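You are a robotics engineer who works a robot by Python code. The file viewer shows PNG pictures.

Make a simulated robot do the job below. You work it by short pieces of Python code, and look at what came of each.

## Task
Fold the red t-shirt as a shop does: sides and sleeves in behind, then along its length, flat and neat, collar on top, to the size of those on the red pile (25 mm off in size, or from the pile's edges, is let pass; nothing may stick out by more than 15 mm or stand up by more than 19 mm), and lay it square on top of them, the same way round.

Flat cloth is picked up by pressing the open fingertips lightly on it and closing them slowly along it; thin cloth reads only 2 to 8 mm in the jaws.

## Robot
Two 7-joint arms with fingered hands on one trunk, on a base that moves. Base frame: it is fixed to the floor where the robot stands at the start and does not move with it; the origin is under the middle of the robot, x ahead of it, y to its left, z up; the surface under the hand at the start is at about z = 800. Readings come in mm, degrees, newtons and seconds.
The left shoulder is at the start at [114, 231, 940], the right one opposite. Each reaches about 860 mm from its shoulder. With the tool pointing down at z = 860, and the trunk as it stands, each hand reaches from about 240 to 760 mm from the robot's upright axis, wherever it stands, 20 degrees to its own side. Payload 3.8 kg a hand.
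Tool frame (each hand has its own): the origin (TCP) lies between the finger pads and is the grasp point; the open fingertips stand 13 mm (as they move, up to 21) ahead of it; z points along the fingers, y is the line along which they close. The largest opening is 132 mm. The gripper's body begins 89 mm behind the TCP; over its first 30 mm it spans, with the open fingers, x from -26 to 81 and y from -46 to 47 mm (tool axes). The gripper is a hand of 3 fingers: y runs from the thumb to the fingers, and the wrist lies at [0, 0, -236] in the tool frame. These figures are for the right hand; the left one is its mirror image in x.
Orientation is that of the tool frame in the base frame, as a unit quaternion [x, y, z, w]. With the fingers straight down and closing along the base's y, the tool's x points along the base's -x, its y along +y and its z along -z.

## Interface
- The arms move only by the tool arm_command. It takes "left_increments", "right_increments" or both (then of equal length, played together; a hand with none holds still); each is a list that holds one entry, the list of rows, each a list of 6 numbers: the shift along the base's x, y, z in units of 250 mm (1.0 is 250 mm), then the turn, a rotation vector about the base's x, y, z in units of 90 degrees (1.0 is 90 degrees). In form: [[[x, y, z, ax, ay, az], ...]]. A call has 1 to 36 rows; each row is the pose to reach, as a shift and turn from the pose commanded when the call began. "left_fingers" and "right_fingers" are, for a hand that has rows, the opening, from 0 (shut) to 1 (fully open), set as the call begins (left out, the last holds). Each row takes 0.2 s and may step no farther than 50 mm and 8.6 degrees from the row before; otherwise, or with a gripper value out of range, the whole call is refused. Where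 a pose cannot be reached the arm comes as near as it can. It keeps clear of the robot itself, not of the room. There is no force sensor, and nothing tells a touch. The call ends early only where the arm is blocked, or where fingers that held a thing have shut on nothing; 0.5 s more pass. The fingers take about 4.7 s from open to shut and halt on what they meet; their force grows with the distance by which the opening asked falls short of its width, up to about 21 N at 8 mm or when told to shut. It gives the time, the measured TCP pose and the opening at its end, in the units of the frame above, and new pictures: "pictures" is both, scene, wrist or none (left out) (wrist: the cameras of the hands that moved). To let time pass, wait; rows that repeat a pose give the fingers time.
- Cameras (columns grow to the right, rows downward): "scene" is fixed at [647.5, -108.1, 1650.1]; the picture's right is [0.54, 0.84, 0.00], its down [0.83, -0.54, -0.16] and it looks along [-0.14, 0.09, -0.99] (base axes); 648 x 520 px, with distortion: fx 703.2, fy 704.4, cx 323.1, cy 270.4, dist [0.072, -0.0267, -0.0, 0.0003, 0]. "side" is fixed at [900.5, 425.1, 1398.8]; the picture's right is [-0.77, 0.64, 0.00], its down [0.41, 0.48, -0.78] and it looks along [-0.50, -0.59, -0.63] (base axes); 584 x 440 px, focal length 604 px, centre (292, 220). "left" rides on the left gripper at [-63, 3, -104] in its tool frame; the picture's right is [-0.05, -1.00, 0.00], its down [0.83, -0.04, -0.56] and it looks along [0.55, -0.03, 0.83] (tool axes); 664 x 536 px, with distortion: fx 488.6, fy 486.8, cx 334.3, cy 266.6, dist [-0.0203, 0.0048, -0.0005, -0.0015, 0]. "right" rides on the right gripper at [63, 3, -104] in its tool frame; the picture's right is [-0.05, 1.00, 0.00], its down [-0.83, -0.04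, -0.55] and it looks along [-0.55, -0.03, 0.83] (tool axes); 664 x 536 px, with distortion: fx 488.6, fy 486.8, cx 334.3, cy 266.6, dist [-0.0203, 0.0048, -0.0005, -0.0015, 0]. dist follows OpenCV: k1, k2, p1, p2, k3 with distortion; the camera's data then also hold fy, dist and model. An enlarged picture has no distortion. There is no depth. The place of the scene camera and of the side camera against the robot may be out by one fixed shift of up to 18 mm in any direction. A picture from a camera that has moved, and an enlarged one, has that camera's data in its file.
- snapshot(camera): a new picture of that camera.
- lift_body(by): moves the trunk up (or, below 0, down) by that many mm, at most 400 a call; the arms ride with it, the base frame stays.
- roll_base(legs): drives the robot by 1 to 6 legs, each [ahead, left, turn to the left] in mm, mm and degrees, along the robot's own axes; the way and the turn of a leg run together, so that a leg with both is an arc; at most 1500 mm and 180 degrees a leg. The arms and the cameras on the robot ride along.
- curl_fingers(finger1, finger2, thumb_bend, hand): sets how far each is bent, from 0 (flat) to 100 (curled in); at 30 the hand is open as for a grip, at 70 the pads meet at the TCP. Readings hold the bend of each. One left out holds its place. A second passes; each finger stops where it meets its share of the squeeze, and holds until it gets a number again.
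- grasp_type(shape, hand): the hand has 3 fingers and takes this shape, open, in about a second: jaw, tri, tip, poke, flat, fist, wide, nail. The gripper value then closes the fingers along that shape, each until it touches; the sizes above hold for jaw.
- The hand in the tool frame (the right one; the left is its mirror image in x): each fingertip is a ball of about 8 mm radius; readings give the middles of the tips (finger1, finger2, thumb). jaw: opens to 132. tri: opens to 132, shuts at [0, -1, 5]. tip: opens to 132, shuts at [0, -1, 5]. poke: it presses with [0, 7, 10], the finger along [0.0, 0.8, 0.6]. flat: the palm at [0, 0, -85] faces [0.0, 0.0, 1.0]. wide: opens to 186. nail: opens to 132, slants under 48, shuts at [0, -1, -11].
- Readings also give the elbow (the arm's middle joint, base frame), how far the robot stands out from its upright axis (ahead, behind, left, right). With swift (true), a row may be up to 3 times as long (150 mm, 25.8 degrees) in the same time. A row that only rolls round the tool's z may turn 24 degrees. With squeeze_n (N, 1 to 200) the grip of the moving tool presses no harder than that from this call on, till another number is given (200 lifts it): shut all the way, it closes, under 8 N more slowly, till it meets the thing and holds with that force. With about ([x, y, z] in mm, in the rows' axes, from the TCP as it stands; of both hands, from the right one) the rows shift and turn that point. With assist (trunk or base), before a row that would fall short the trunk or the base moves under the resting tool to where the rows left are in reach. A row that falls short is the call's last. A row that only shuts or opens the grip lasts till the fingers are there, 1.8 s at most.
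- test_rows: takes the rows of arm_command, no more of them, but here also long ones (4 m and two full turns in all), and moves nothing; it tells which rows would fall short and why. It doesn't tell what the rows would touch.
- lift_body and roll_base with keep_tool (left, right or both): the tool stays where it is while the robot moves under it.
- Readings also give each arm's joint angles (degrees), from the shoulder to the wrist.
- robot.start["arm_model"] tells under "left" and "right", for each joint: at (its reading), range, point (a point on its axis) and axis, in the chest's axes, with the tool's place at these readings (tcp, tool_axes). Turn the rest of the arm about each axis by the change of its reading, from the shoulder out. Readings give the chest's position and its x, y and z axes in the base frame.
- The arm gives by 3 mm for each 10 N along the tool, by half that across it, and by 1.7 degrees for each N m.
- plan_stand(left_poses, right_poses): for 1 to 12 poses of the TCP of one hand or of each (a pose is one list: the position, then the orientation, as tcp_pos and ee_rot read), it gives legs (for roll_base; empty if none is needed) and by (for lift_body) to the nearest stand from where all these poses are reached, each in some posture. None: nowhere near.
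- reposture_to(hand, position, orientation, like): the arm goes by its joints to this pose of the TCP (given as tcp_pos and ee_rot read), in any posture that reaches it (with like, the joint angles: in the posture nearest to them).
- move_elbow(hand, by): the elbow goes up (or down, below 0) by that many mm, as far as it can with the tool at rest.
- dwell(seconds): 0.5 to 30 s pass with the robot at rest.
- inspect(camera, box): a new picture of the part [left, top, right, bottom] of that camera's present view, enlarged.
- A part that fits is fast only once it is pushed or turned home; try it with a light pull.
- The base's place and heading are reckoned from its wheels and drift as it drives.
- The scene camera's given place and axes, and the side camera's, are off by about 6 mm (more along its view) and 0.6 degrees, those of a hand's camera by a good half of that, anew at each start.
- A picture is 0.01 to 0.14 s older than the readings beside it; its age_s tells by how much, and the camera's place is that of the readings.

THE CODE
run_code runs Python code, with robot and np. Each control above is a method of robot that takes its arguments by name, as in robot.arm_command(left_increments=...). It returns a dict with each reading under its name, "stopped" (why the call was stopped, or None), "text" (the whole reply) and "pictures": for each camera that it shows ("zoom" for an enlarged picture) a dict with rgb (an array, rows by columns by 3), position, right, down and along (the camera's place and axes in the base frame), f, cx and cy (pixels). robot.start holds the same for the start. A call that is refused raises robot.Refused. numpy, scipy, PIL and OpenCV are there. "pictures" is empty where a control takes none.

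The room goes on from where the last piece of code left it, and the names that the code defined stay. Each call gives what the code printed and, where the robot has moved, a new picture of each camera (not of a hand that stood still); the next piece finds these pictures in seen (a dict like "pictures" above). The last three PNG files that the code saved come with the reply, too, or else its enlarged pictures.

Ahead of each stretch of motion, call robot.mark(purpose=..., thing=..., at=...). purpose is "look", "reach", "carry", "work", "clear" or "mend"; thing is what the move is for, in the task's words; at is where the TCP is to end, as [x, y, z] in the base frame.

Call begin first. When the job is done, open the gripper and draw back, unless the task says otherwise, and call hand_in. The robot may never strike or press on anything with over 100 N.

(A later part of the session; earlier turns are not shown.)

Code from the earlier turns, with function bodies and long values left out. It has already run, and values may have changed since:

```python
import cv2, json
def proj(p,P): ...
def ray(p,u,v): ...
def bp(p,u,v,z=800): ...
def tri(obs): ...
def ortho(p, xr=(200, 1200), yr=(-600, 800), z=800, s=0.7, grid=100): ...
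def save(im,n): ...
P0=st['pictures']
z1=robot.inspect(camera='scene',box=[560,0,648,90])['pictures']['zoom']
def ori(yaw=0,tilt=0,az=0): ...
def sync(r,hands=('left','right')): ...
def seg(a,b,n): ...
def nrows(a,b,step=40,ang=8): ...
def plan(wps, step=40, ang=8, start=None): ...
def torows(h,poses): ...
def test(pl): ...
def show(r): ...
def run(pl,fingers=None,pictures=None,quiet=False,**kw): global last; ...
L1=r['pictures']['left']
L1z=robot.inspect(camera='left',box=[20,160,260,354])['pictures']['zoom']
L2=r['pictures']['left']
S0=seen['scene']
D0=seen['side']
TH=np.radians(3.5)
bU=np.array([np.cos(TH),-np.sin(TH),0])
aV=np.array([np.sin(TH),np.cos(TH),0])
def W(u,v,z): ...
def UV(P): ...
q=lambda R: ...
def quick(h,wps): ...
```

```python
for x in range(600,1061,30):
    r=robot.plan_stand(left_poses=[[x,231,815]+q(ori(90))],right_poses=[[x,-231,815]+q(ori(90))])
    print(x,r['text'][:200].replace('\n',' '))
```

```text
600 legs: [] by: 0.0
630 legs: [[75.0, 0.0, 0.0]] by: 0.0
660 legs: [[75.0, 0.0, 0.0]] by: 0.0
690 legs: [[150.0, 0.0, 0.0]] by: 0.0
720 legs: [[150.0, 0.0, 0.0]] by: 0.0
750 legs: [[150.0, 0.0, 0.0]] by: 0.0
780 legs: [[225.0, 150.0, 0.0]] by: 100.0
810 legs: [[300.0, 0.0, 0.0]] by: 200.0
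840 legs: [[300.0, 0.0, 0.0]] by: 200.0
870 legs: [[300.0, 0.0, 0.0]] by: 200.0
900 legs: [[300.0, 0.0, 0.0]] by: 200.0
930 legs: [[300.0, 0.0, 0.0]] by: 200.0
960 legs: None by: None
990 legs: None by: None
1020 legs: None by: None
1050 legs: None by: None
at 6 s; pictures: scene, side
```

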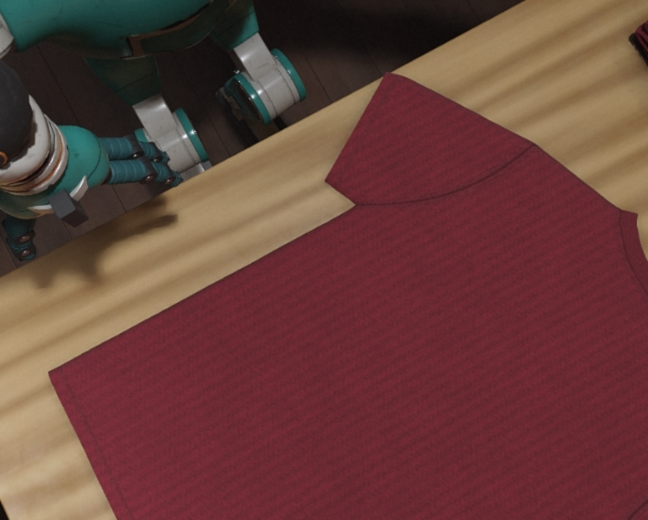

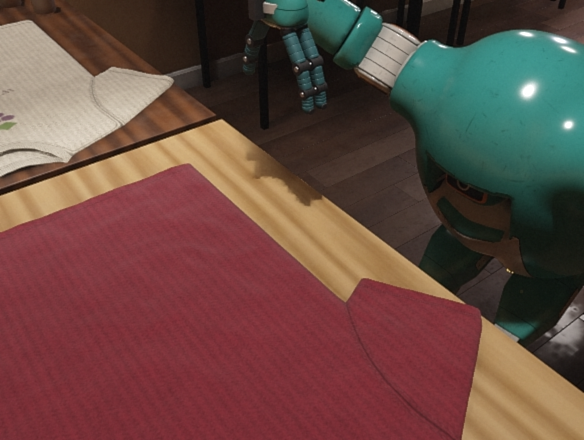

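```python
robot.mark(purpose='reach',thing='red t-shirt, near sleeve and hem corner',at=[float(v) for v in W(394,193,815)])
r=robot.lift_body(by=210,keep_tool='both'); print(r['text']); last=r; sync(r)
```

```text
clock: 6.8
left_tcp_pos: [638.2, 559.8, 1178.9]
left_ee_rot: [-0.161, 0.92, 0.065, 0.353]
left_finger_gap: 131.7
left_shape: jaw
left_bend: [30.0, 30.0, 30.0]
left_fingertips: [[-11.4, 73.5, 4.7], [11.2, 74.1, 4.9], [0.7, -74.3, 4.4]]
left_joint angles: [166.5, 63.3, -27.4, 12.2, -160.7, 96.7, -100.0]
left_elbow: [310.8, 375.0, 1153.2]
left hand out of reach, approached as far as the arm can: row 1
right_tcp_pos: [395.0, -194.4, 999.9]
right_ee_rot: [0.0, 1.0, -0.001, -0.001]
right_finger_gap: 131.7
right_shape: jaw
right_bend: [30.0, 30.0, 30.0]
right_fingertips: [[12.4, 73.9, 5.0], [-11.7, 74.1, 4.5], [-0.4, -74.9, 4.3]]
right_joint angles: [164.6, 80.2, -79.1, 108.6, -48.0, 111.7, 162.0]
right_elbow: [291.0, -443.0, 1108.0]
trunk travel left (down, up): [-218.0, 263.0]
robot x, y, heading: [-0.6, 4.2, -0.3]
stands out: [680.0, 300.0, 640.0, 510.0]
chest position: [70.5, -0.1, 925.2]
chest axes: [[0.7976, 0.0, -0.6032], [0.0, 1.0, 0.0], [0.6032, 0.0, 0.7976]]
at 7 s; pictures: scene, side
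```

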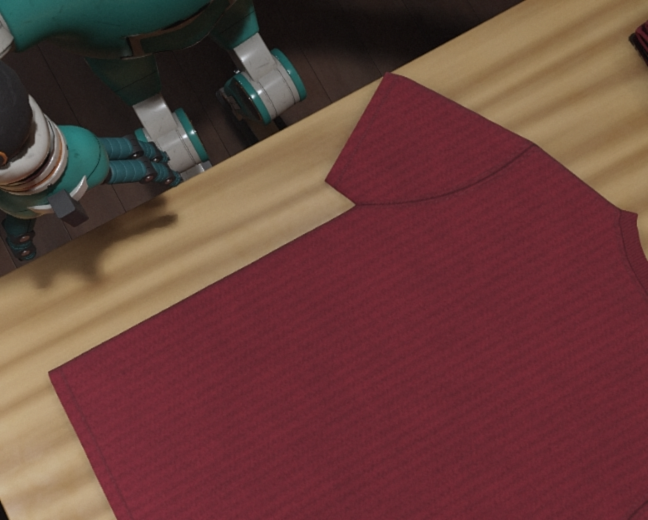

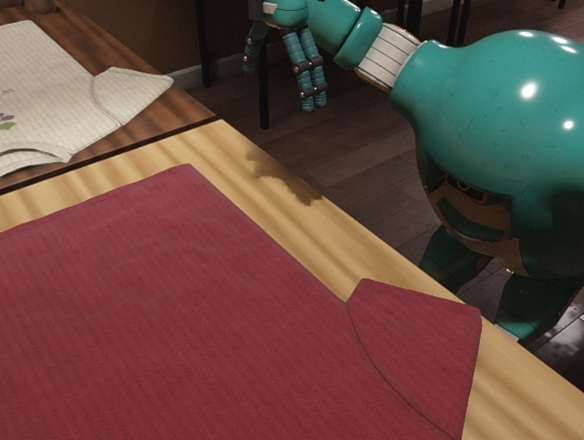

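```python
YA=86.5
pl=plan([{'left':(W(400,193,900),ori(YA)),'right':(W(519,-312,900),ori(YA))}])
t=robot.test_rows(**{h+'_increments':torows(h,pl[h]) for h in pl}); print(t['text'])
if 'every row is in reach' in t['text']:
    r=run(pl,fingers={'left':45/132,'right':45/132})
    print(r['left_fingertips'],r['right_fingertips'],r['left_bend'])
    r=robot.lift_body(by=210,keep_tool='both'); print(r['text']); last=r
```

```text
every row is in reach
left fingertips at the last pose, as now bent (base frame): [[337.0, 184.0, 895.0], [336.0, 160.0, 895.0], [485.0, 163.0, 896.0]]
right fingertips at the last pose, as now bent (base frame): [[425.0, -351.0, 895.0], [426.0, -327.0, 895.0], [574.0, -348.0, 896.0]]
t 10.6 stopped None
left [410.2, 167.9, 900.2] cmd [411.  168.2 900. ] dR 0.3 gap 44.8 q [154.8, 79.6, -81.9, 120.1, -56.4, 98.0, 72.1] elb [312.9, 444.1, 1080.1]
right [499.2, -344.2, 900.0] cmd [ 499.  -343.1  900. ] dR 0.2 gap 44.8 q [139.7, 93.9, -75.1, 99.3, -69.8, 108.9, 43.5] elb [268.1, -501.0, 1030.9]
base [-0.6, 4.2, -0.3] chest [70.6, -0.1, 924.5]
[[-12.3, 29.5, 4.5], [12.0, 30.3, 5.3], [0.1, -31.6, 4.4]] [[12.3, 30.4, 4.6], [-12.1, 30.2, 5.0], [0.7, -31.9, 3.7]] [57.0, 57.0, 56.0]
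clock: 14.6
left_tcp_pos: [410.3, 168.0, 899.3]
left_ee_rot: [-0.684, 0.73, 0.0, -0.003]
left_finger_gap: 44.8
left_shape: jaw
left_bend: [57.0, 57.0, 56.0]
left_fingertips: [[-12.3, 29.5, 4.5], [12.0, 30.3, 5.3], [0.1, -31.6, 4.4]]
left_joint angles: [118.6, 69.1, -100.6, 122.4, -81.5, 68.7, 70.6]
left_elbow: [308.0, 429.1, 1239.2]
right_tcp_pos: [498.7, -343.3, 898.5]
right_ee_rot: [-0.685, 0.729, -0.002, -0.002]
right_finger_gap: 44.8
right_shape: jaw
right_bend: [57.0, 57.0, 56.0]
right_fingertips: [[12.3, 30.4, 4.6], [-12.1, 30.2, 5.0], [0.7, -31.9, 3.7]]
right_joint angles: [106.8, 83.2, -94.4, 99.7, -79.0, 74.3, 40.7]
right_elbow: [252.0, -492.0, 1211.0]
trunk travel left (down, up): [-428.0, 53.0]
robot x, y, heading: [-0.5, 4.2, -0.3]
stands out: [570.0, 280.0, 500.0, 570.0]
chest position: [21.2, -0.0, 1132.8]
chest axes: [[0.9437, 0.0, -0.3307], [0.0, 1.0, 0.0], [0.3307, 0.0, 0.9437]]
at 15 s; pictures: scene, right, left, side
```

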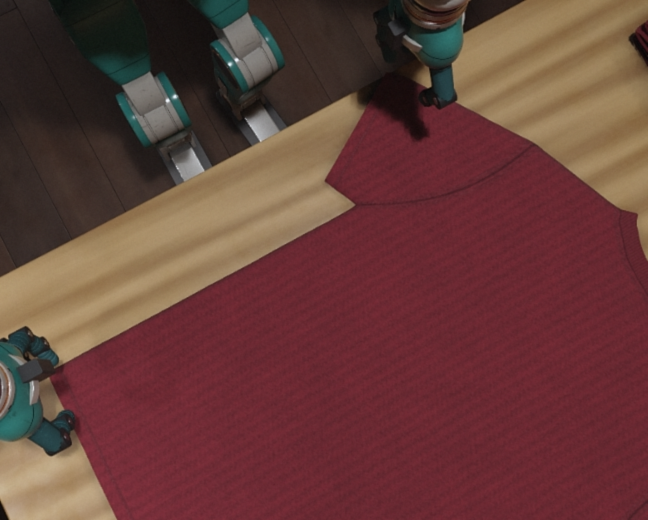

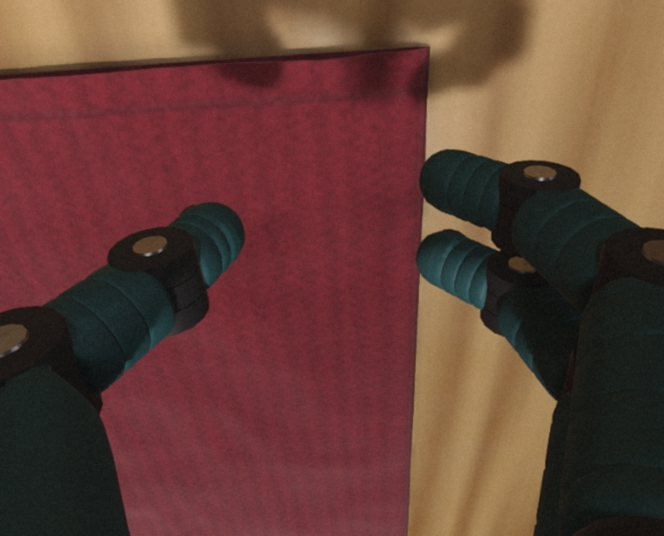

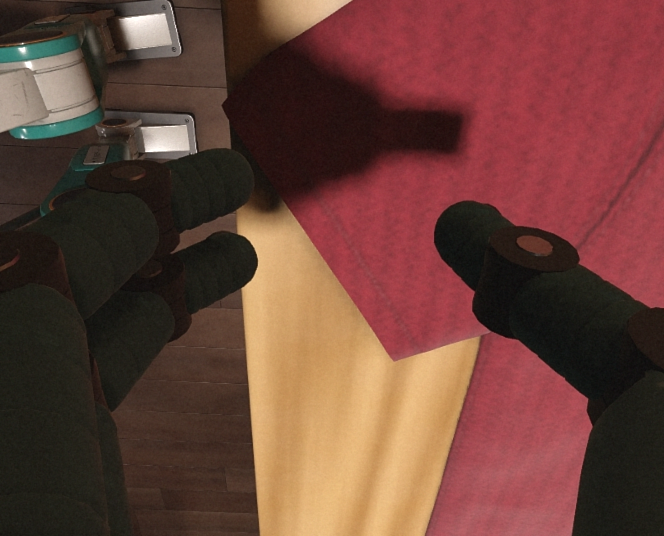

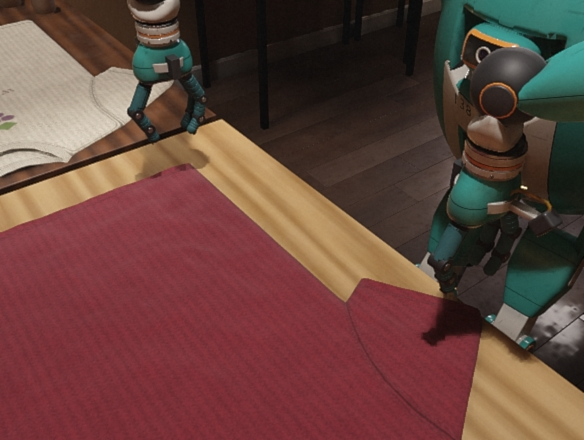

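```python
RA=seen['right'];LA=seen['left']
for z in (800,804):
    print(z,'hem corner',UV(bp(RA,429,46,z)),'side',UV(bp(RA,410,530,z)),'hem',UV(bp(RA,5,72,z)))
    print(z,'sleeve tip',UV(bp(LA,222,104,z)),'corner',UV(bp(LA,394,361,z)),'upper',UV(bp(LA,352,2,z)),'table edge',UV(bp(LA,222,5,z)),UV(bp(LA,260,530,z)),'side',UV(bp(LA,428,530,z)))
print(tri([(RA,429,46),(P0['right'],82,184)]))
print(tri([(LA,222,104),(P0['left'],375,237)]))
print(tri([(LA,394,361),(P0['left'],606,143)]))
print(tri([(LA,394,361),(S0,326,181)]),tri([(RA,429,46),(S0,49,372)]))
zr=robot.inspect(camera='right',box=[300,0,500,160])['pictures']['zoom']
zl=robot.inspect(camera='left',box=[180,20,420,214])['pictures']['zoom']
save(zr['rgb'],'zr');save(np.clip(zl['rgb']*2.0,0,255).astype(np.uint8),'zl')
```

```text
800 hem corner [ 480.8 -342.2  800. ] side [476.4   4.2 800. ] hem [ 646.5 -341.7  800. ]
800 sleeve tip [353.9 198.3 800. ] corner [440.9  57.1 800. ] upper [404.2 237.9 800. ] table edge [356.6 234.5 800. ] [ 357.4 -134.7  800. ] side [ 490.3 -127.6  800. ]
804 hem corner [ 481.5 -342.9  804. ] side [477.2  -3.3 804. ] hem [ 643.9 -342.4  804. ]
804 sleeve tip [354.7 199.5 804. ] corner [440.  61. 804.] upper [404.  238.3 804. ] table edge [357.4 235.  804. ] [ 358.2 -126.9  804. ] side [ 488.4 -120.   804. ]
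(array([ 458.62613998, -370.31846277,  797.01112791]), [0.1284332983671907, 0.128433298367177])
(array([360.7437067 , 169.428998  , 786.62371744]), [3.3378258180491107, 3.3378258180491382])
(array([443.32858443,  25.86821109, 797.48006967]), [1.37349124439025, 1.373491244390385])
(array([440.22709518,  32.91508147, 804.34532676]), [2.9373790281572787, 2.9373790281573497]) (array([ 457.05921258, -370.5377699 ,  799.56763407]), [1.868459687995929, 1.8684596879958215])
at 15 s; pictures: zr.png, zl.png
```

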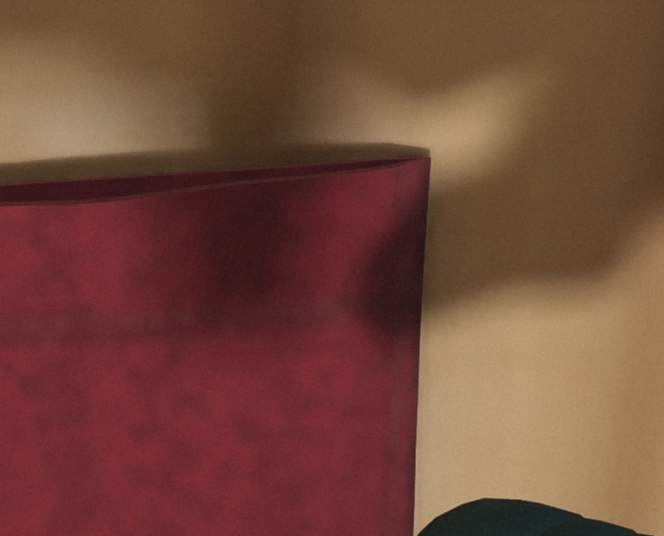

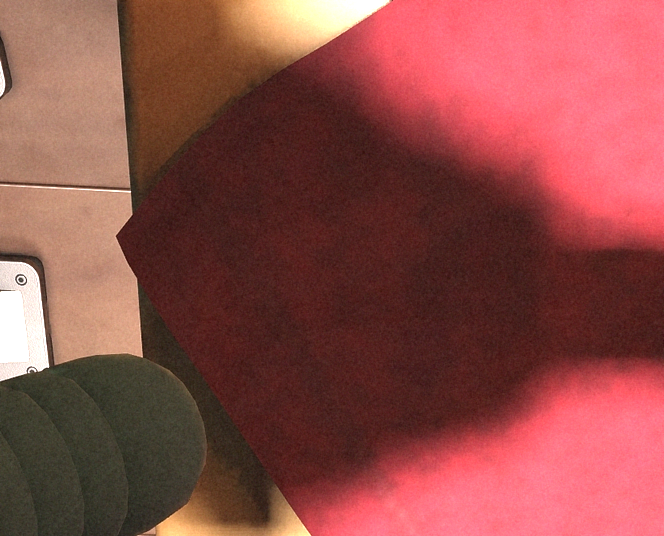

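```python
gL=(403,193);gR=(521,-316)
pl=plan([{'left':(W(*gL,825),ori(YA)),'right':(W(*gR,825),ori(YA)),'step':30},{'left':(W(*gL,812),ori(YA)),'right':(W(*gR,812),ori(YA)),'step':5}])
r=run(pl)
print(r['left_fingertips'],r['right_fingertips'],r['left_bend'],r['right_bend'])
```

```text
t 16.2 stopped None
left [413.4, 167.5, 815.5] cmd [414. 168. 812.] dR 0.4 gap 45.1 q [109.7, 63.5, -105.1, 119.1, -92.7, 61.0, 74.1] elb [330.0, 416.0, 1196.1]
right [501.1, -346.8, 816.1] cmd [ 500.7 -347.2  812. ] dR 0.2 gap 45.1 q [97.6, 78.6, -96.0, 96.3, -83.7, 64.7, 40.6] elb [268.0, -487.0, 1174.9]
base [-0.6, 4.2, -0.3] chest [20.0, 0.2, 1133.1]
[[-12.3, 29.5, 4.5], [12.0, 30.3, 5.3], [0.1, -31.6, 4.4]] [[12.3, 30.4, 4.6], [-12.1, 30.2, 5.0], [0.7, -31.9, 3.7]] [57.0, 57.0, 56.0] [57.0, 57.0, 56.0]
at 16 s; pictures: scene, right, left, side
```

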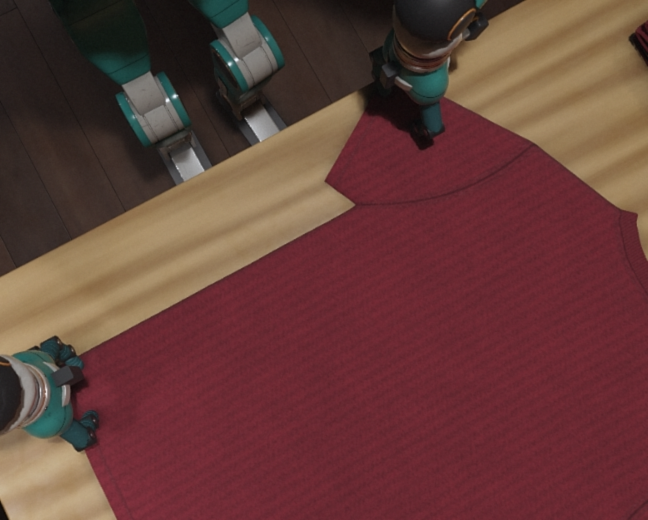

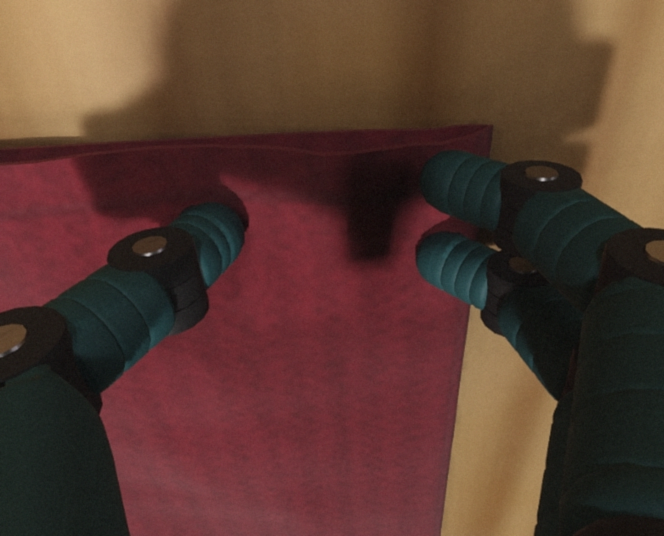

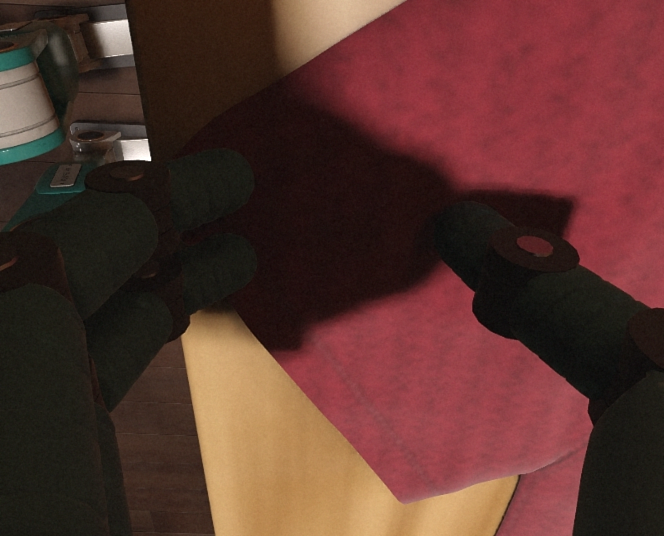

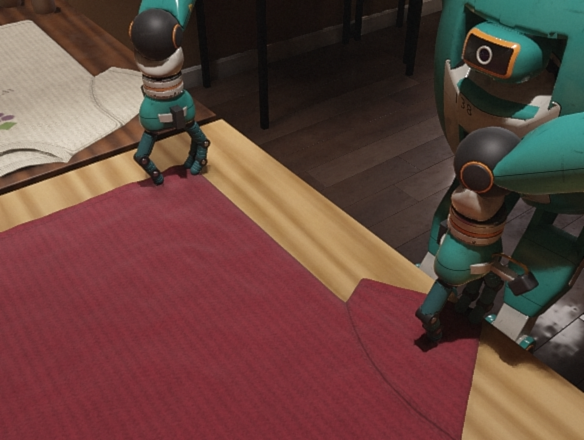

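```python
robot.mark(purpose='work',thing='red t-shirt, pinch near sleeve and hem corner',at=[float(v) for v in W(*gL,814)])
pl=plan([{'left':(W(*gL,813.5),None),'right':(W(*gR,814),None),'n':1},{'left':(W(*gL,813.5),None),'right':(W(*gR,814),None),'n':9}])
r=run(pl,fingers={'left':0,'right':0})
print(r['left_fingertips'],r['right_fingertips'],r['left_bend'],r['right_bend'])
```

```text
t 18.7 stopped None
left [413.0, 166.9, 816.9] cmd [414.  168.  813.5] dR 0.5 gap 0.0 q [110.0, 63.6, -104.9, 119.4, -92.7, 61.2, 74.3] elb [329.0, 416.8, 1196.1]
right [500.5, -346.3, 816.8] cmd [ 500.7 -347.2  814. ] dR 0.3 gap 0.4 q [97.8, 78.9, -95.9, 96.8, -83.8, 64.7, 40.9] elb [266.8, -488.0, 1176.0]
base [-0.6, 4.2, -0.3] chest [20.2, 0.2, 1132.7]
[[-12.0, 3.2, 5.5], [12.5, 4.8, 6.5], [0.1, -10.8, 5.0]] [[11.9, 4.7, 6.1], [-11.2, 7.8, 6.0], [0.7, -14.4, 4.7]] [71.0, 71.0, 70.0] [71.0, 70.0, 68.0]
at 19 s; pictures: scene, right, left, side
```

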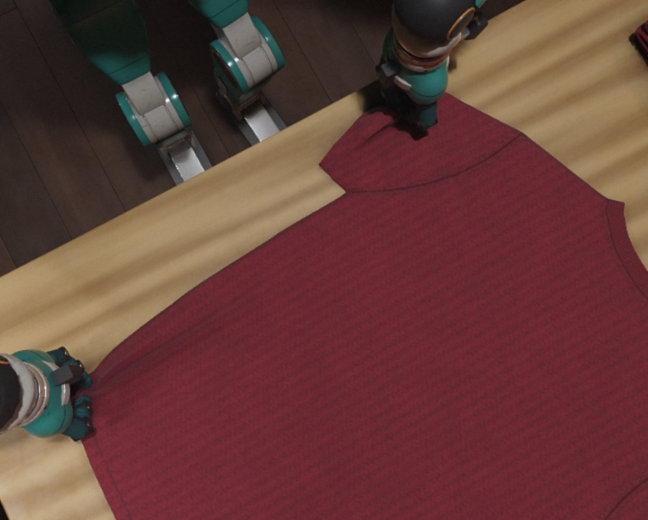

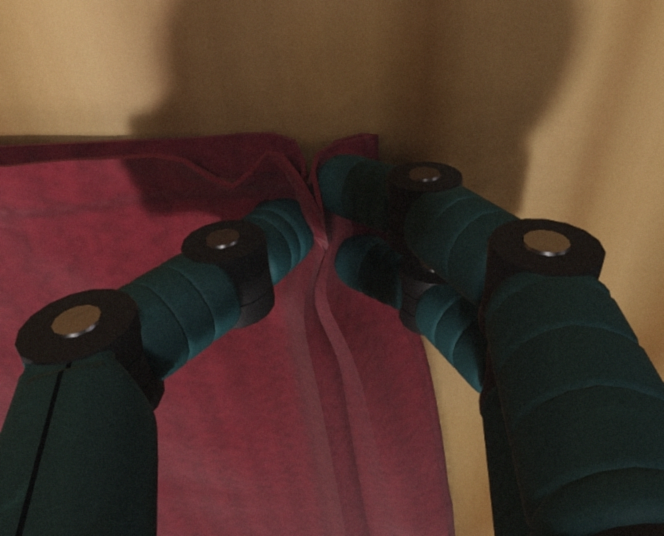

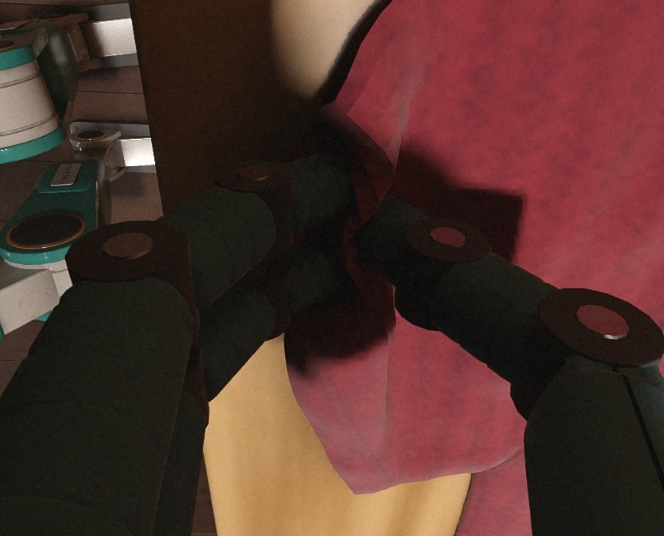

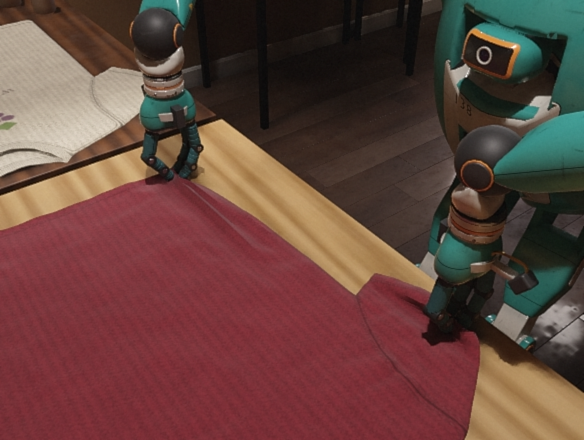

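```python
S1=seen['scene']
print('collar tip',UV(bp(S1,624,203,802)),'shoulder',UV(bp(S1,523,132,802)),'armpit',UV(bp(S1,346,194,802)))
dd=125
pl=plan([{'left':(W(gL[0]-5,gL[1],828),None),'right':(W(gR[0]-5,gR[1],828),None),'step':8},
         {'left':(W(gL[0]-dd,gL[1],830),ori(YA,-6,-3.5)),'right':(W(gR[0]-dd,gR[1],828),None),'step':14}])
t=robot.test_rows(**{h+'_increments':torows(h,pl[h]) for h in pl}); print(t['text'])
if 'every row is in reach' in t['text']:
    robot.mark(purpose='work',thing='red t-shirt, draw it nearer',at=[float(v) for v in pl['left'][-1][0]])
    r=run(pl)
```

```text
collar tip [638.7 363.  802. ] shoulder [500.5 304.8 802. ] armpit [460.7  72.5 802. ]
every row is in reach
left fingertips at the last pose, as now bent (base frame): [[286.0, 187.0, 824.0], [284.0, 164.0, 826.0], [297.0, 175.0, 825.0]]
right fingertips at the last pose, as now bent (base frame): [[370.0, -351.0, 823.0], [370.0, -327.0, 823.0], [388.0, -340.0, 824.0]]
t 21.9 stopped None
left [289.2, 175.5, 830.6] cmd [289.3 175.7 830. ] dR 0.3 gap 0.0 q [110.2, 69.2, -105.7, 140.7, -95.8, 63.8, 89.6] elb [310.1, 441.0, 1201.9]
right [376.2, -339.4, 828.6] cmd [ 376.  -339.6  828. ] dR 0.2 gap 0.0 q [97.6, 95.3, -98.3, 126.0, -93.0, 62.7, 55.2] elb [189.2, -529.0, 1202.0]
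base [-0.6, 4.2, -0.3] chest [21.2, 0.0, 1132.2]
at 22 s; pictures: scene, right, left, side
```

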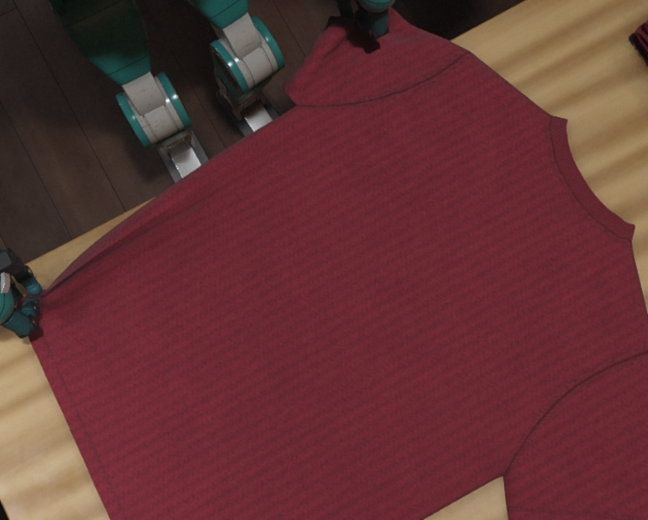

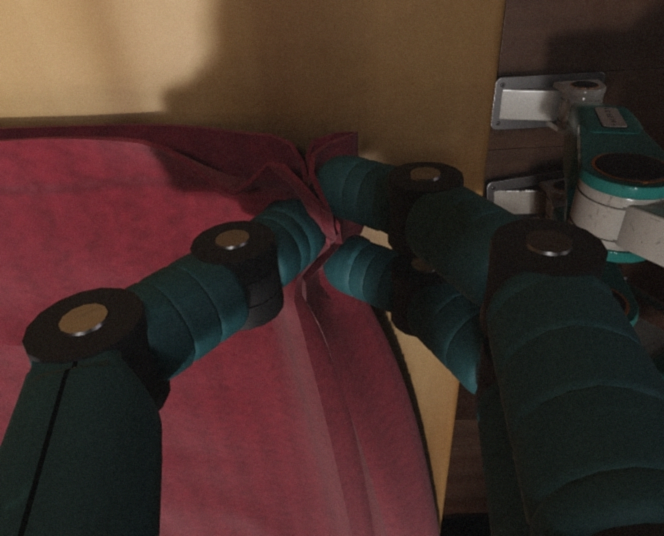

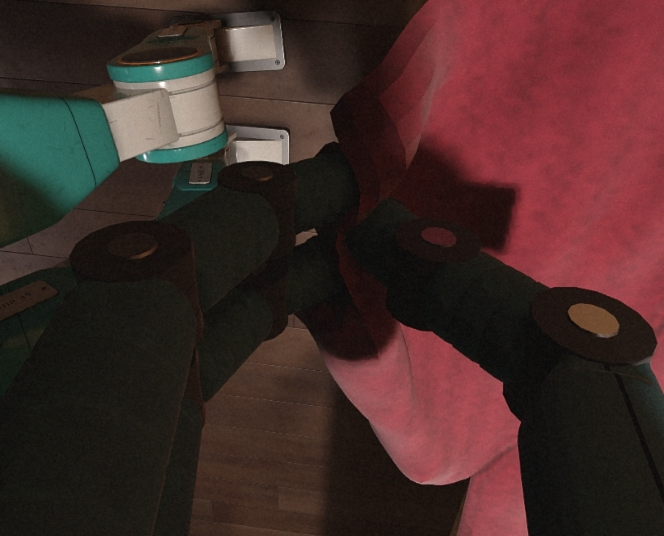

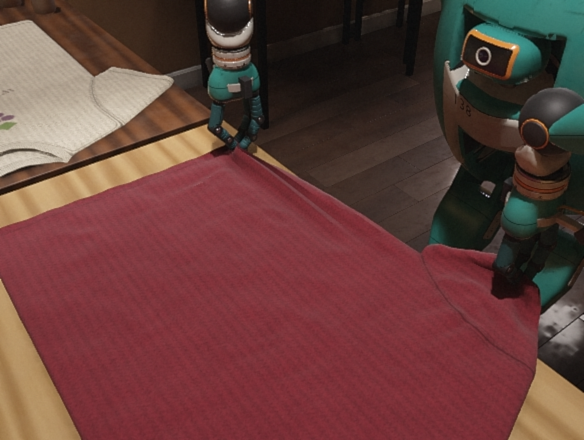

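```python
def orthoUV(p,ur=(250,1050),vr=(-450,450),z=802,s=1.0,grid=50):
    H=int((ur[1]-ur[0])*s);Wd=int((vr[1]-vr[0])*s)
    U=ur[1]-np.arange(H)/s;V=vr[1]-np.arange(Wd)/s
    UU,VV=np.meshgrid(U,V,indexing='ij')
    P=UU[...,None]*bU+VV[...,None]*aV+np.array([0,0,z])
    uv=np.nan_to_num(proj(p,P),nan=-100).astype(np.float32)
    im=cv2.remap(np.ascontiguousarray(p['rgb']),uv[...,0],uv[...,1],cv2.INTER_CUBIC)
    if grid:
        ov=im.copy()
        for x in range(int(np.ceil(ur[0]/grid))*grid,int(ur[1])+1,grid):
            r_=int(round((ur[1]-x)*s));cv2.line(ov,(0,r_),(Wd,r_),(0,255,255),1)
        for y in range(int(np.ceil(vr[0]/grid))*grid,int(vr[1])+1,grid):
            c=int(round((vr[1]-y)*s));cv2.line(ov,(c,0),(c,H),(0,255,255),1)
        im=cv2.addWeighted(im,0.82,ov,0.18,0)
        for x in range(int(np.ceil(ur[0]/grid))*grid,int(ur[1])+1,grid): cv2.putText(im,str(x),(2,int(round((ur[1]-x)*s))-2),0,0.4,(255,255,255),1)
        for y in range(int(np.ceil(vr[0]/grid))*grid,int(vr[1])+1,grid): cv2.putText(im,str(y),(int(round((vr[1]-y)*s))+2,12),0,0.4,(255,255,255),1)
    return im
S2=seen['scene'];D2=seen['side']
for n_,pt in dict(collarN=(567,120),collarF=(634,225),shoulderN=(469,52),armpitF=(503,476),sideF=(428,518),hem1=(40,361),hem2=(109,518)).items(): print(n_,UV(bp(S2,*pt,802)))
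print('side cam far edge',UV(bp(D2,0,281,802)),UV(bp(D2,81,439,802)),'hem',UV(bp(D2,0,227,802)))
save(orthoUV(S2),'a');save(orthoUV(D2),'b')
```

```text
collarN [514.3 360.3 802. ]
collarF [667.7 358.3 802. ]
shoulderN [376.2 301.1 802. ]
armpitF [841.8  63.6 802. ]
sideF [839.3 -35.6 802. ]
hem1 [ 460.6 -344.7  802. ]
hem2 [ 659.6 -352.4  802. ]
side cam far edge [ 843.6 -243.7  802. ] [843.8  55.9 802. ] hem [ 809.2 -364.2  802. ]
at 22 s; pictures: a.png, b.png
```

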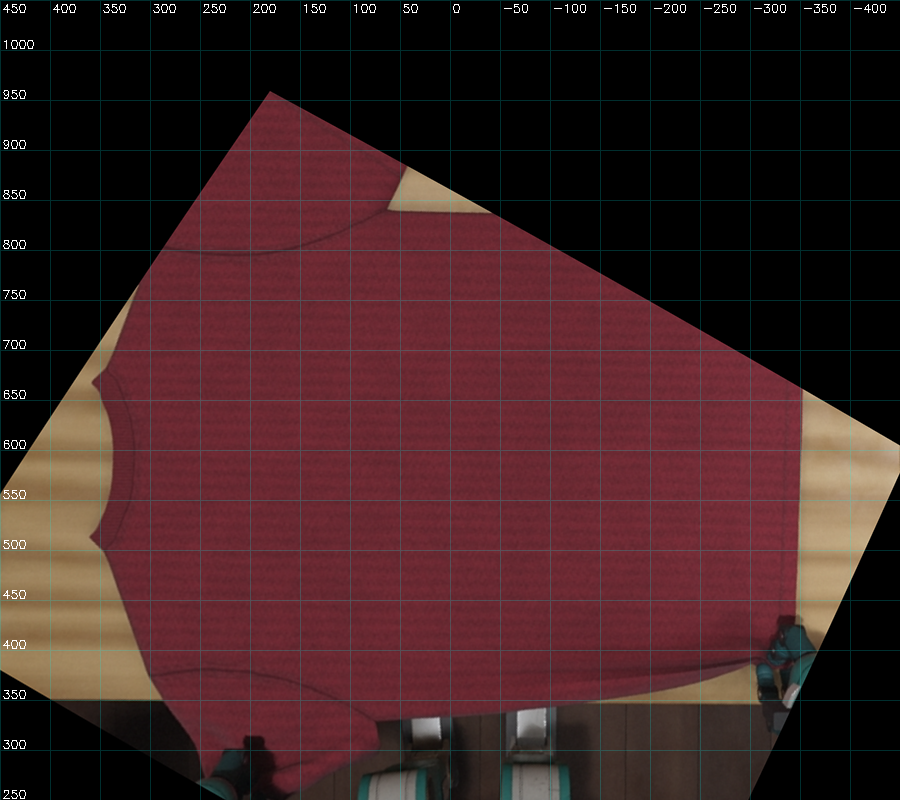

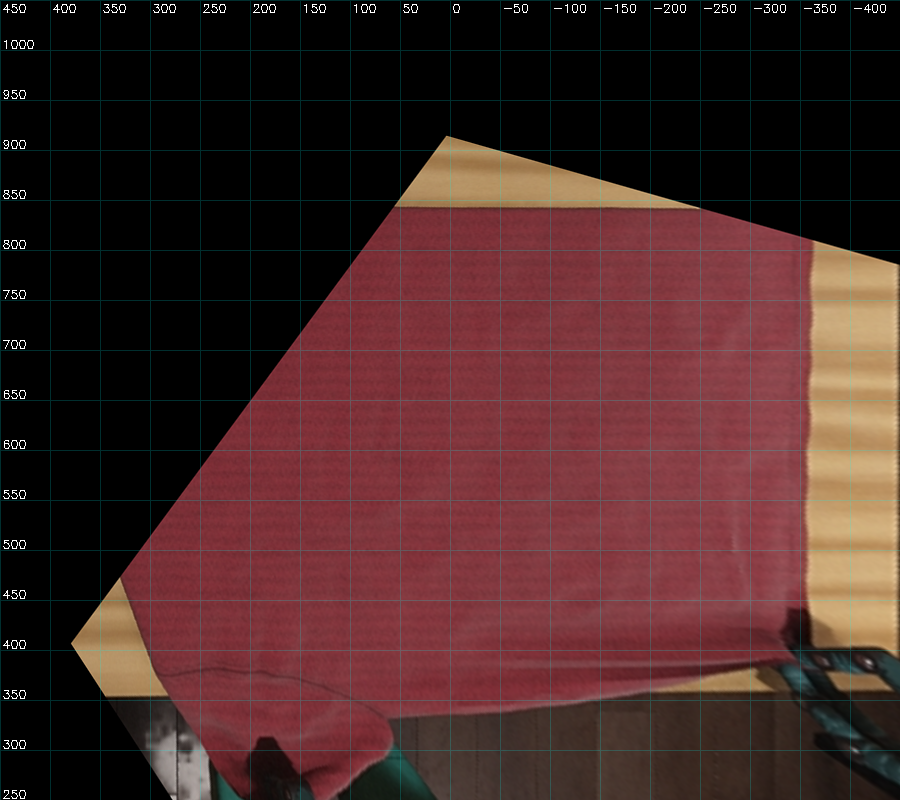

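```python
def arc(uf,rho,v,th,sgn=1,z0=808,k=0.93,zend=823):
    # TCP on an arc about the fold line; th 0..180, sgn +1 = away from the robot
    t=np.radians(th); kk=1-(1-k)*np.sin(t)**0.7 if 0<th<180 else 1
    u=uf-sgn*rho*kk*np.cos(t); z=z0+rho*kk*np.sin(t)
    z=0.5*(z+zend+np.sqrt((z-zend)**2+16))
    return W(u,v,z)
uf=447
ths=np.arange(15,121,7.5)
pl={'left':[(arc(uf,170,193,t),ori(YA,-6*max(0,1-t/60),-3.5)) for t in ths],
    'right':[(arc(uf,52,-316,t,z0=815,k=1.0,zend=826),ori(YA,-20*t/180,-3.5)) for t in ths]}
for a,b in zip(pl['left'],pl['right']): print(UV(a[0]),UV(b[0]))
t=robot.test_rows(**{h+'_increments':torows(h,pl[h]) for h in pl}); print(t['text'])
if 'every row is in reach' in t['text']:
    robot.mark(purpose='work',thing='red t-shirt, fold near side and sleeve in',at=[float(v) for v in W(617,193,823)])
    r=run(pl)
```

```text
[287.3 193.  850.9] [ 396.8 -316.   829.6]
[295.6 193.  870.8] [ 399.  -316.   835.3]
[306.1 193.  889.4] [ 402.  -316.   841.3]
[318.8 193.  906.4] [ 405.7 -316.   846.8]
[333.4 193.  921.6] [ 410.2 -316.   851.9]
[349.7 193.  934.9] [ 415.3 -316.   856.4]
[367.4 193.  945.9] [ 421.  -316.   860.2]
[386.3 193.  954.7] [ 427.1 -316.   863.1]
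[406. 193. 961.] [ 433.5 -316.   865.3]
[426.4 193.  964.8] [ 440.2 -316.   866.7]
[447.  193.  966.1] [ 447.  -316.   867.1]
[467.6 193.  964.8] [ 453.8 -316.   866.7]
[488. 193. 961.] [ 460.5 -316.   865.3]
[507.7 193.  954.7] [ 466.9 -316.   863.1]
[526.6 193.  945.9] [ 473.  -316.   860.2]
every row is in reach
left fingertips at the last pose, as now bent (base frame): [[535.0, 172.0, 940.0], [532.0, 148.0, 941.0], [545.0, 160.0, 942.0]]
right fingertips at the last pose, as now bent (base frame): [[447.0, -356.0, 856.0], [448.0, -332.0, 857.0], [462.0, -345.0, 854.0]]
t 25.8 stopped None
left [537.3, 159.7, 946.1] cmd [537.4 160.5 945.9] dR 0.2 gap 0.0 q [119.8, 58.5, -96.8, 90.9, -72.0, 77.2, 50.2] elb [341.2, 378.7, 1239.0]
right [453.4, -343.9, 860.2] cmd [ 452.8 -344.3  860.2] dR 0.1 gap 0.0 q [102.6, 80.3, -96.1, 96.6, -72.2, 79.3, 37.2] elb [264.1, -487.0, 1192.9]
base [-0.5, 4.2, -0.3] chest [21.5, 0.1, 1132.4]
at 26 s; pictures: scene, right, left, side
```

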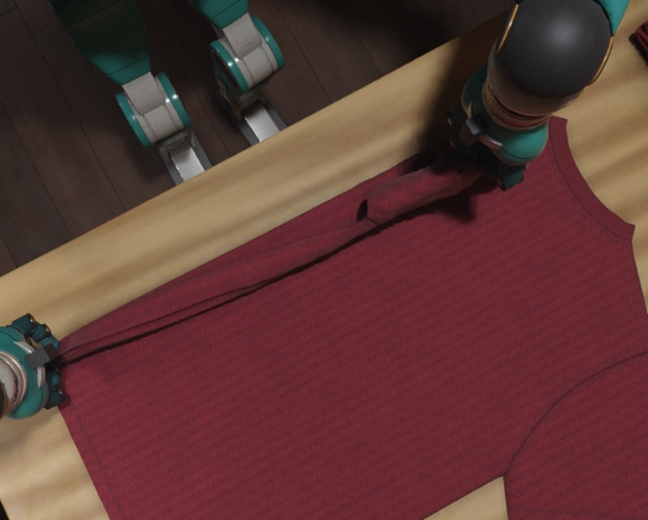

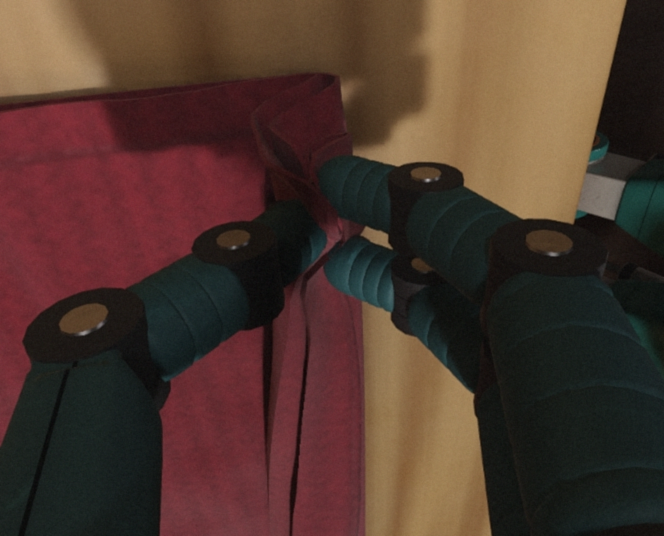

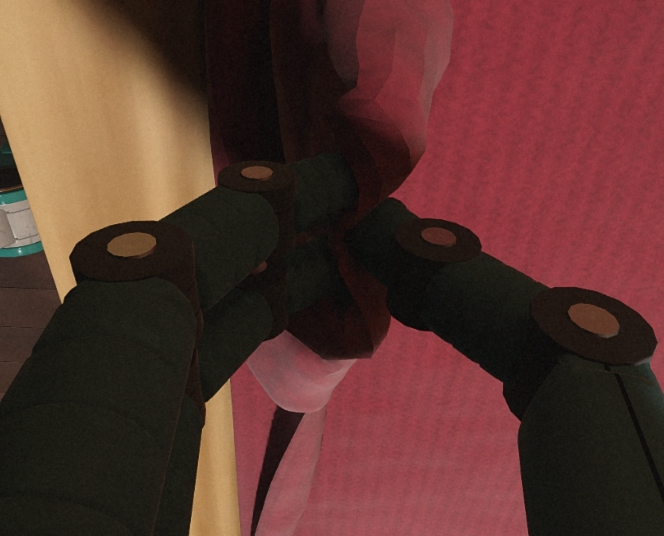

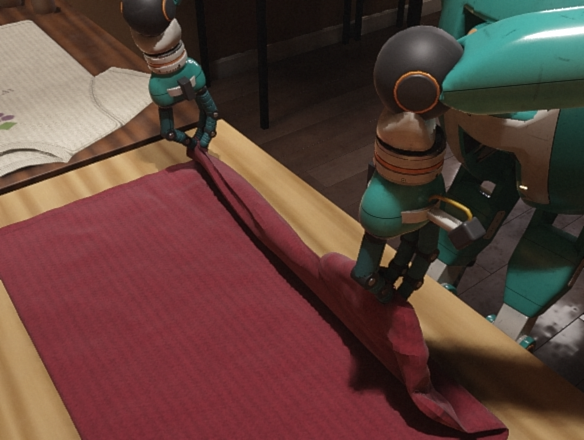

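```python
a=robot.inspect(camera='side',box=[290,220,530,440])['pictures']['zoom']
b=robot.inspect(camera='side',box=[160,120,360,300])['pictures']['zoom']
save(a['rgb'],'a');save(b['rgb'],'b');save(orthoUV(seen['scene'],ur=(300,800)),'c')
```

```text
at 27 s; pictures: a.png, b.png, c.png
```

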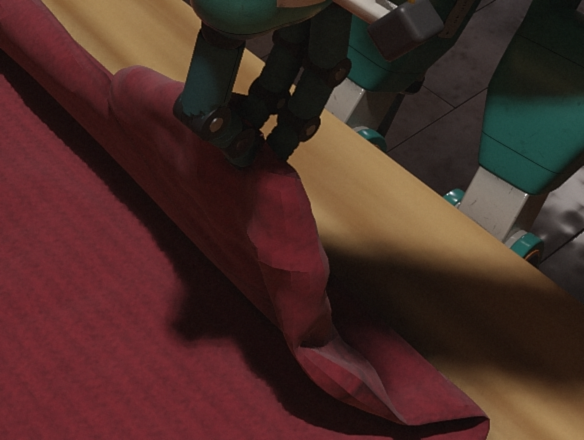

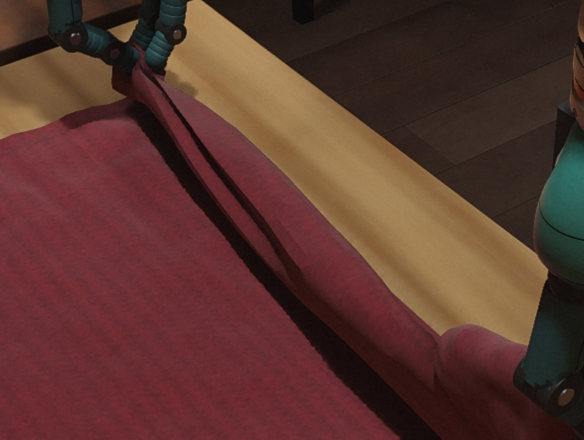

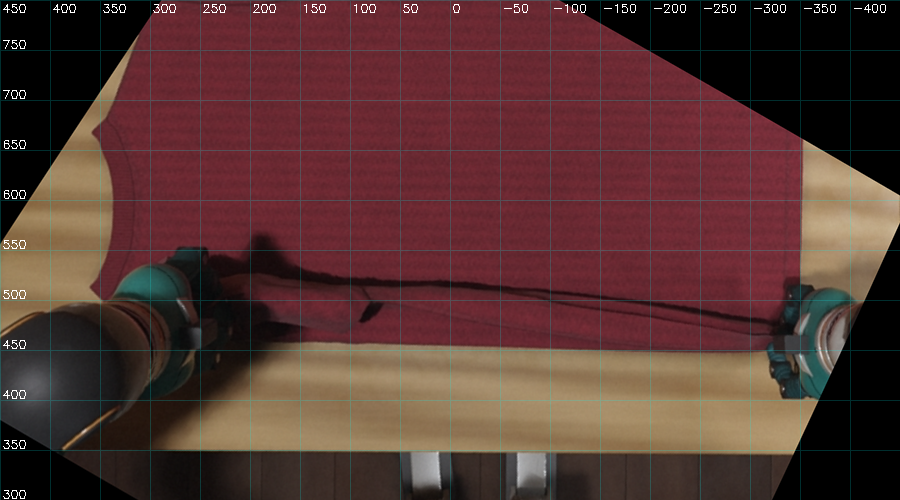

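```python
ths=np.arange(127.5,181,7.5)
pl={'left':[(arc(uf,170,193,t,k=0.9,zend=826),ori(YA,-5*(t-120)/60,-3.5)) for t in ths],
    'right':[(arc(uf,52,-316,t,z0=815,k=1.0,zend=825),ori(YA,-13-12*(t-120)/60,-3.5)) for t in ths]}
t=robot.test_rows(**{h+'_increments':torows(h,pl[h]) for h in pl}); print(t['text'])
if 'every row is in reach' in t['text']:
    r=run(pl)
    save(orthoUV(robot.snapshot(camera='scene')['pictures']['scene'],ur=(300,800)),'c')
```

```text
every row is in reach
left fingertips at the last pose, as now bent (base frame): [[624.0, 167.0, 821.0], [622.0, 143.0, 822.0], [635.0, 154.0, 822.0]]
right fingertips at the last pose, as now bent (base frame): [[473.0, -358.0, 822.0], [474.0, -334.0, 824.0], [487.0, -346.0, 818.0]]
t 28.5 stopped None
left [627.1, 154.3, 826.1] cmd [627.6 155.  826.2] dR 0.3 gap 0.0 q [105.6, 35.4, -96.3, 47.1, -70.6, 78.3, 27.5] elb [386.9, 281.2, 1135.9]
right [479.2, -345.5, 825.8] cmd [ 478.8 -345.9  825.4] dR 0.2 gap 0.4 q [98.2, 66.2, -96.6, 72.8, -65.6, 88.9, 26.0] elb [317.0, -441.2, 1152.0]
base [-0.5, 4.2, -0.3] chest [21.4, 0.0, 1132.4]
at 29 s; pictures: scene, right, left, side, c.png
```

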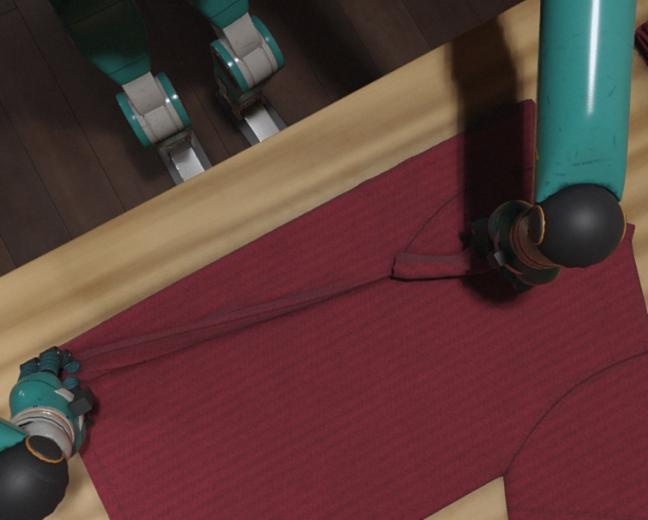

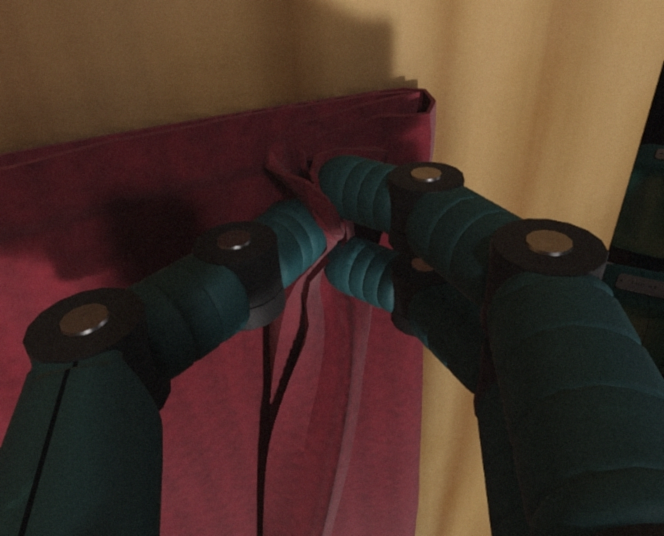

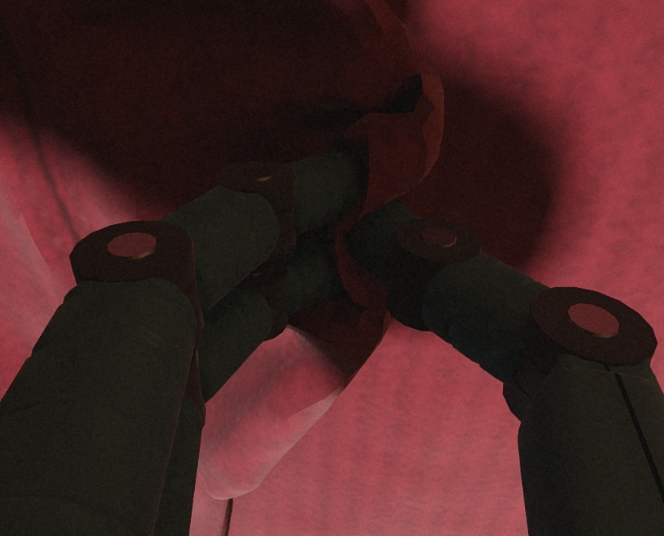

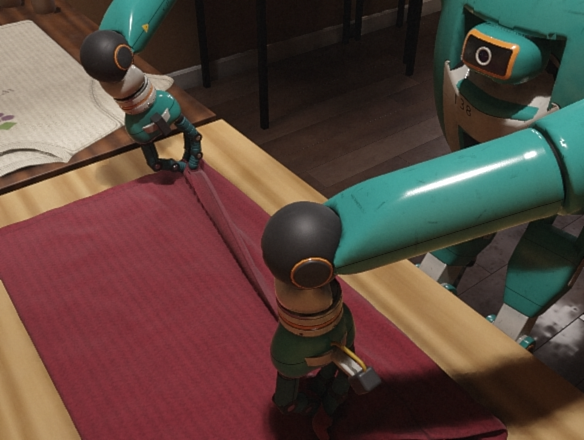

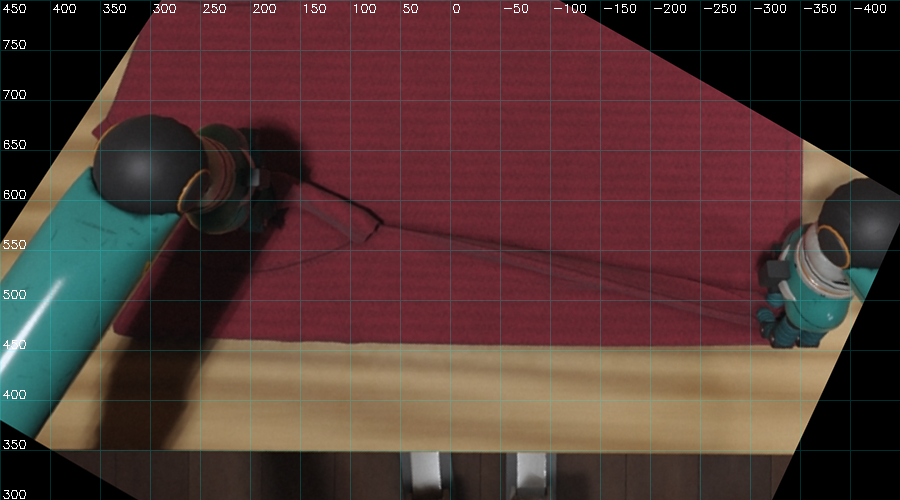

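```python
robot.mark(purpose='clear',thing='red t-shirt, let go of near side',at=[float(v) for v in W(629,193,826)])
pl=plan([{'left':(W(629,193,825),ori(YA,0)),'right':(W(511,-316,825),ori(YA,-8,-3.5)),'n':6}])
r=run(pl,fingers={'left':26/132,'right':26/132})
save(orthoUV(robot.snapshot(camera='scene')['pictures']['scene'],ur=(300,800)),'c')
```

```text
t 30.3 stopped None
left [639.5, 153.7, 825.5] cmd [639.6 154.2 825. ] dR 0.3 gap 26.6 q [106.0, 37.6, -96.9, 52.0, -73.6, 72.7, 30.7] elb [386.0, 292.0, 1140.8]
right [490.7, -346.9, 825.0] cmd [ 490.8 -346.6  825. ] dR 0.1 gap 24.4 q [100.1, 76.1, -97.6, 90.8, -75.7, 72.0, 35.4] elb [280.1, -475.9, 1178.0]
base [-0.6, 4.2, -0.3] chest [21.2, 0.0, 1132.5]
at 31 s; pictures: scene, right, left, side, c.png
```

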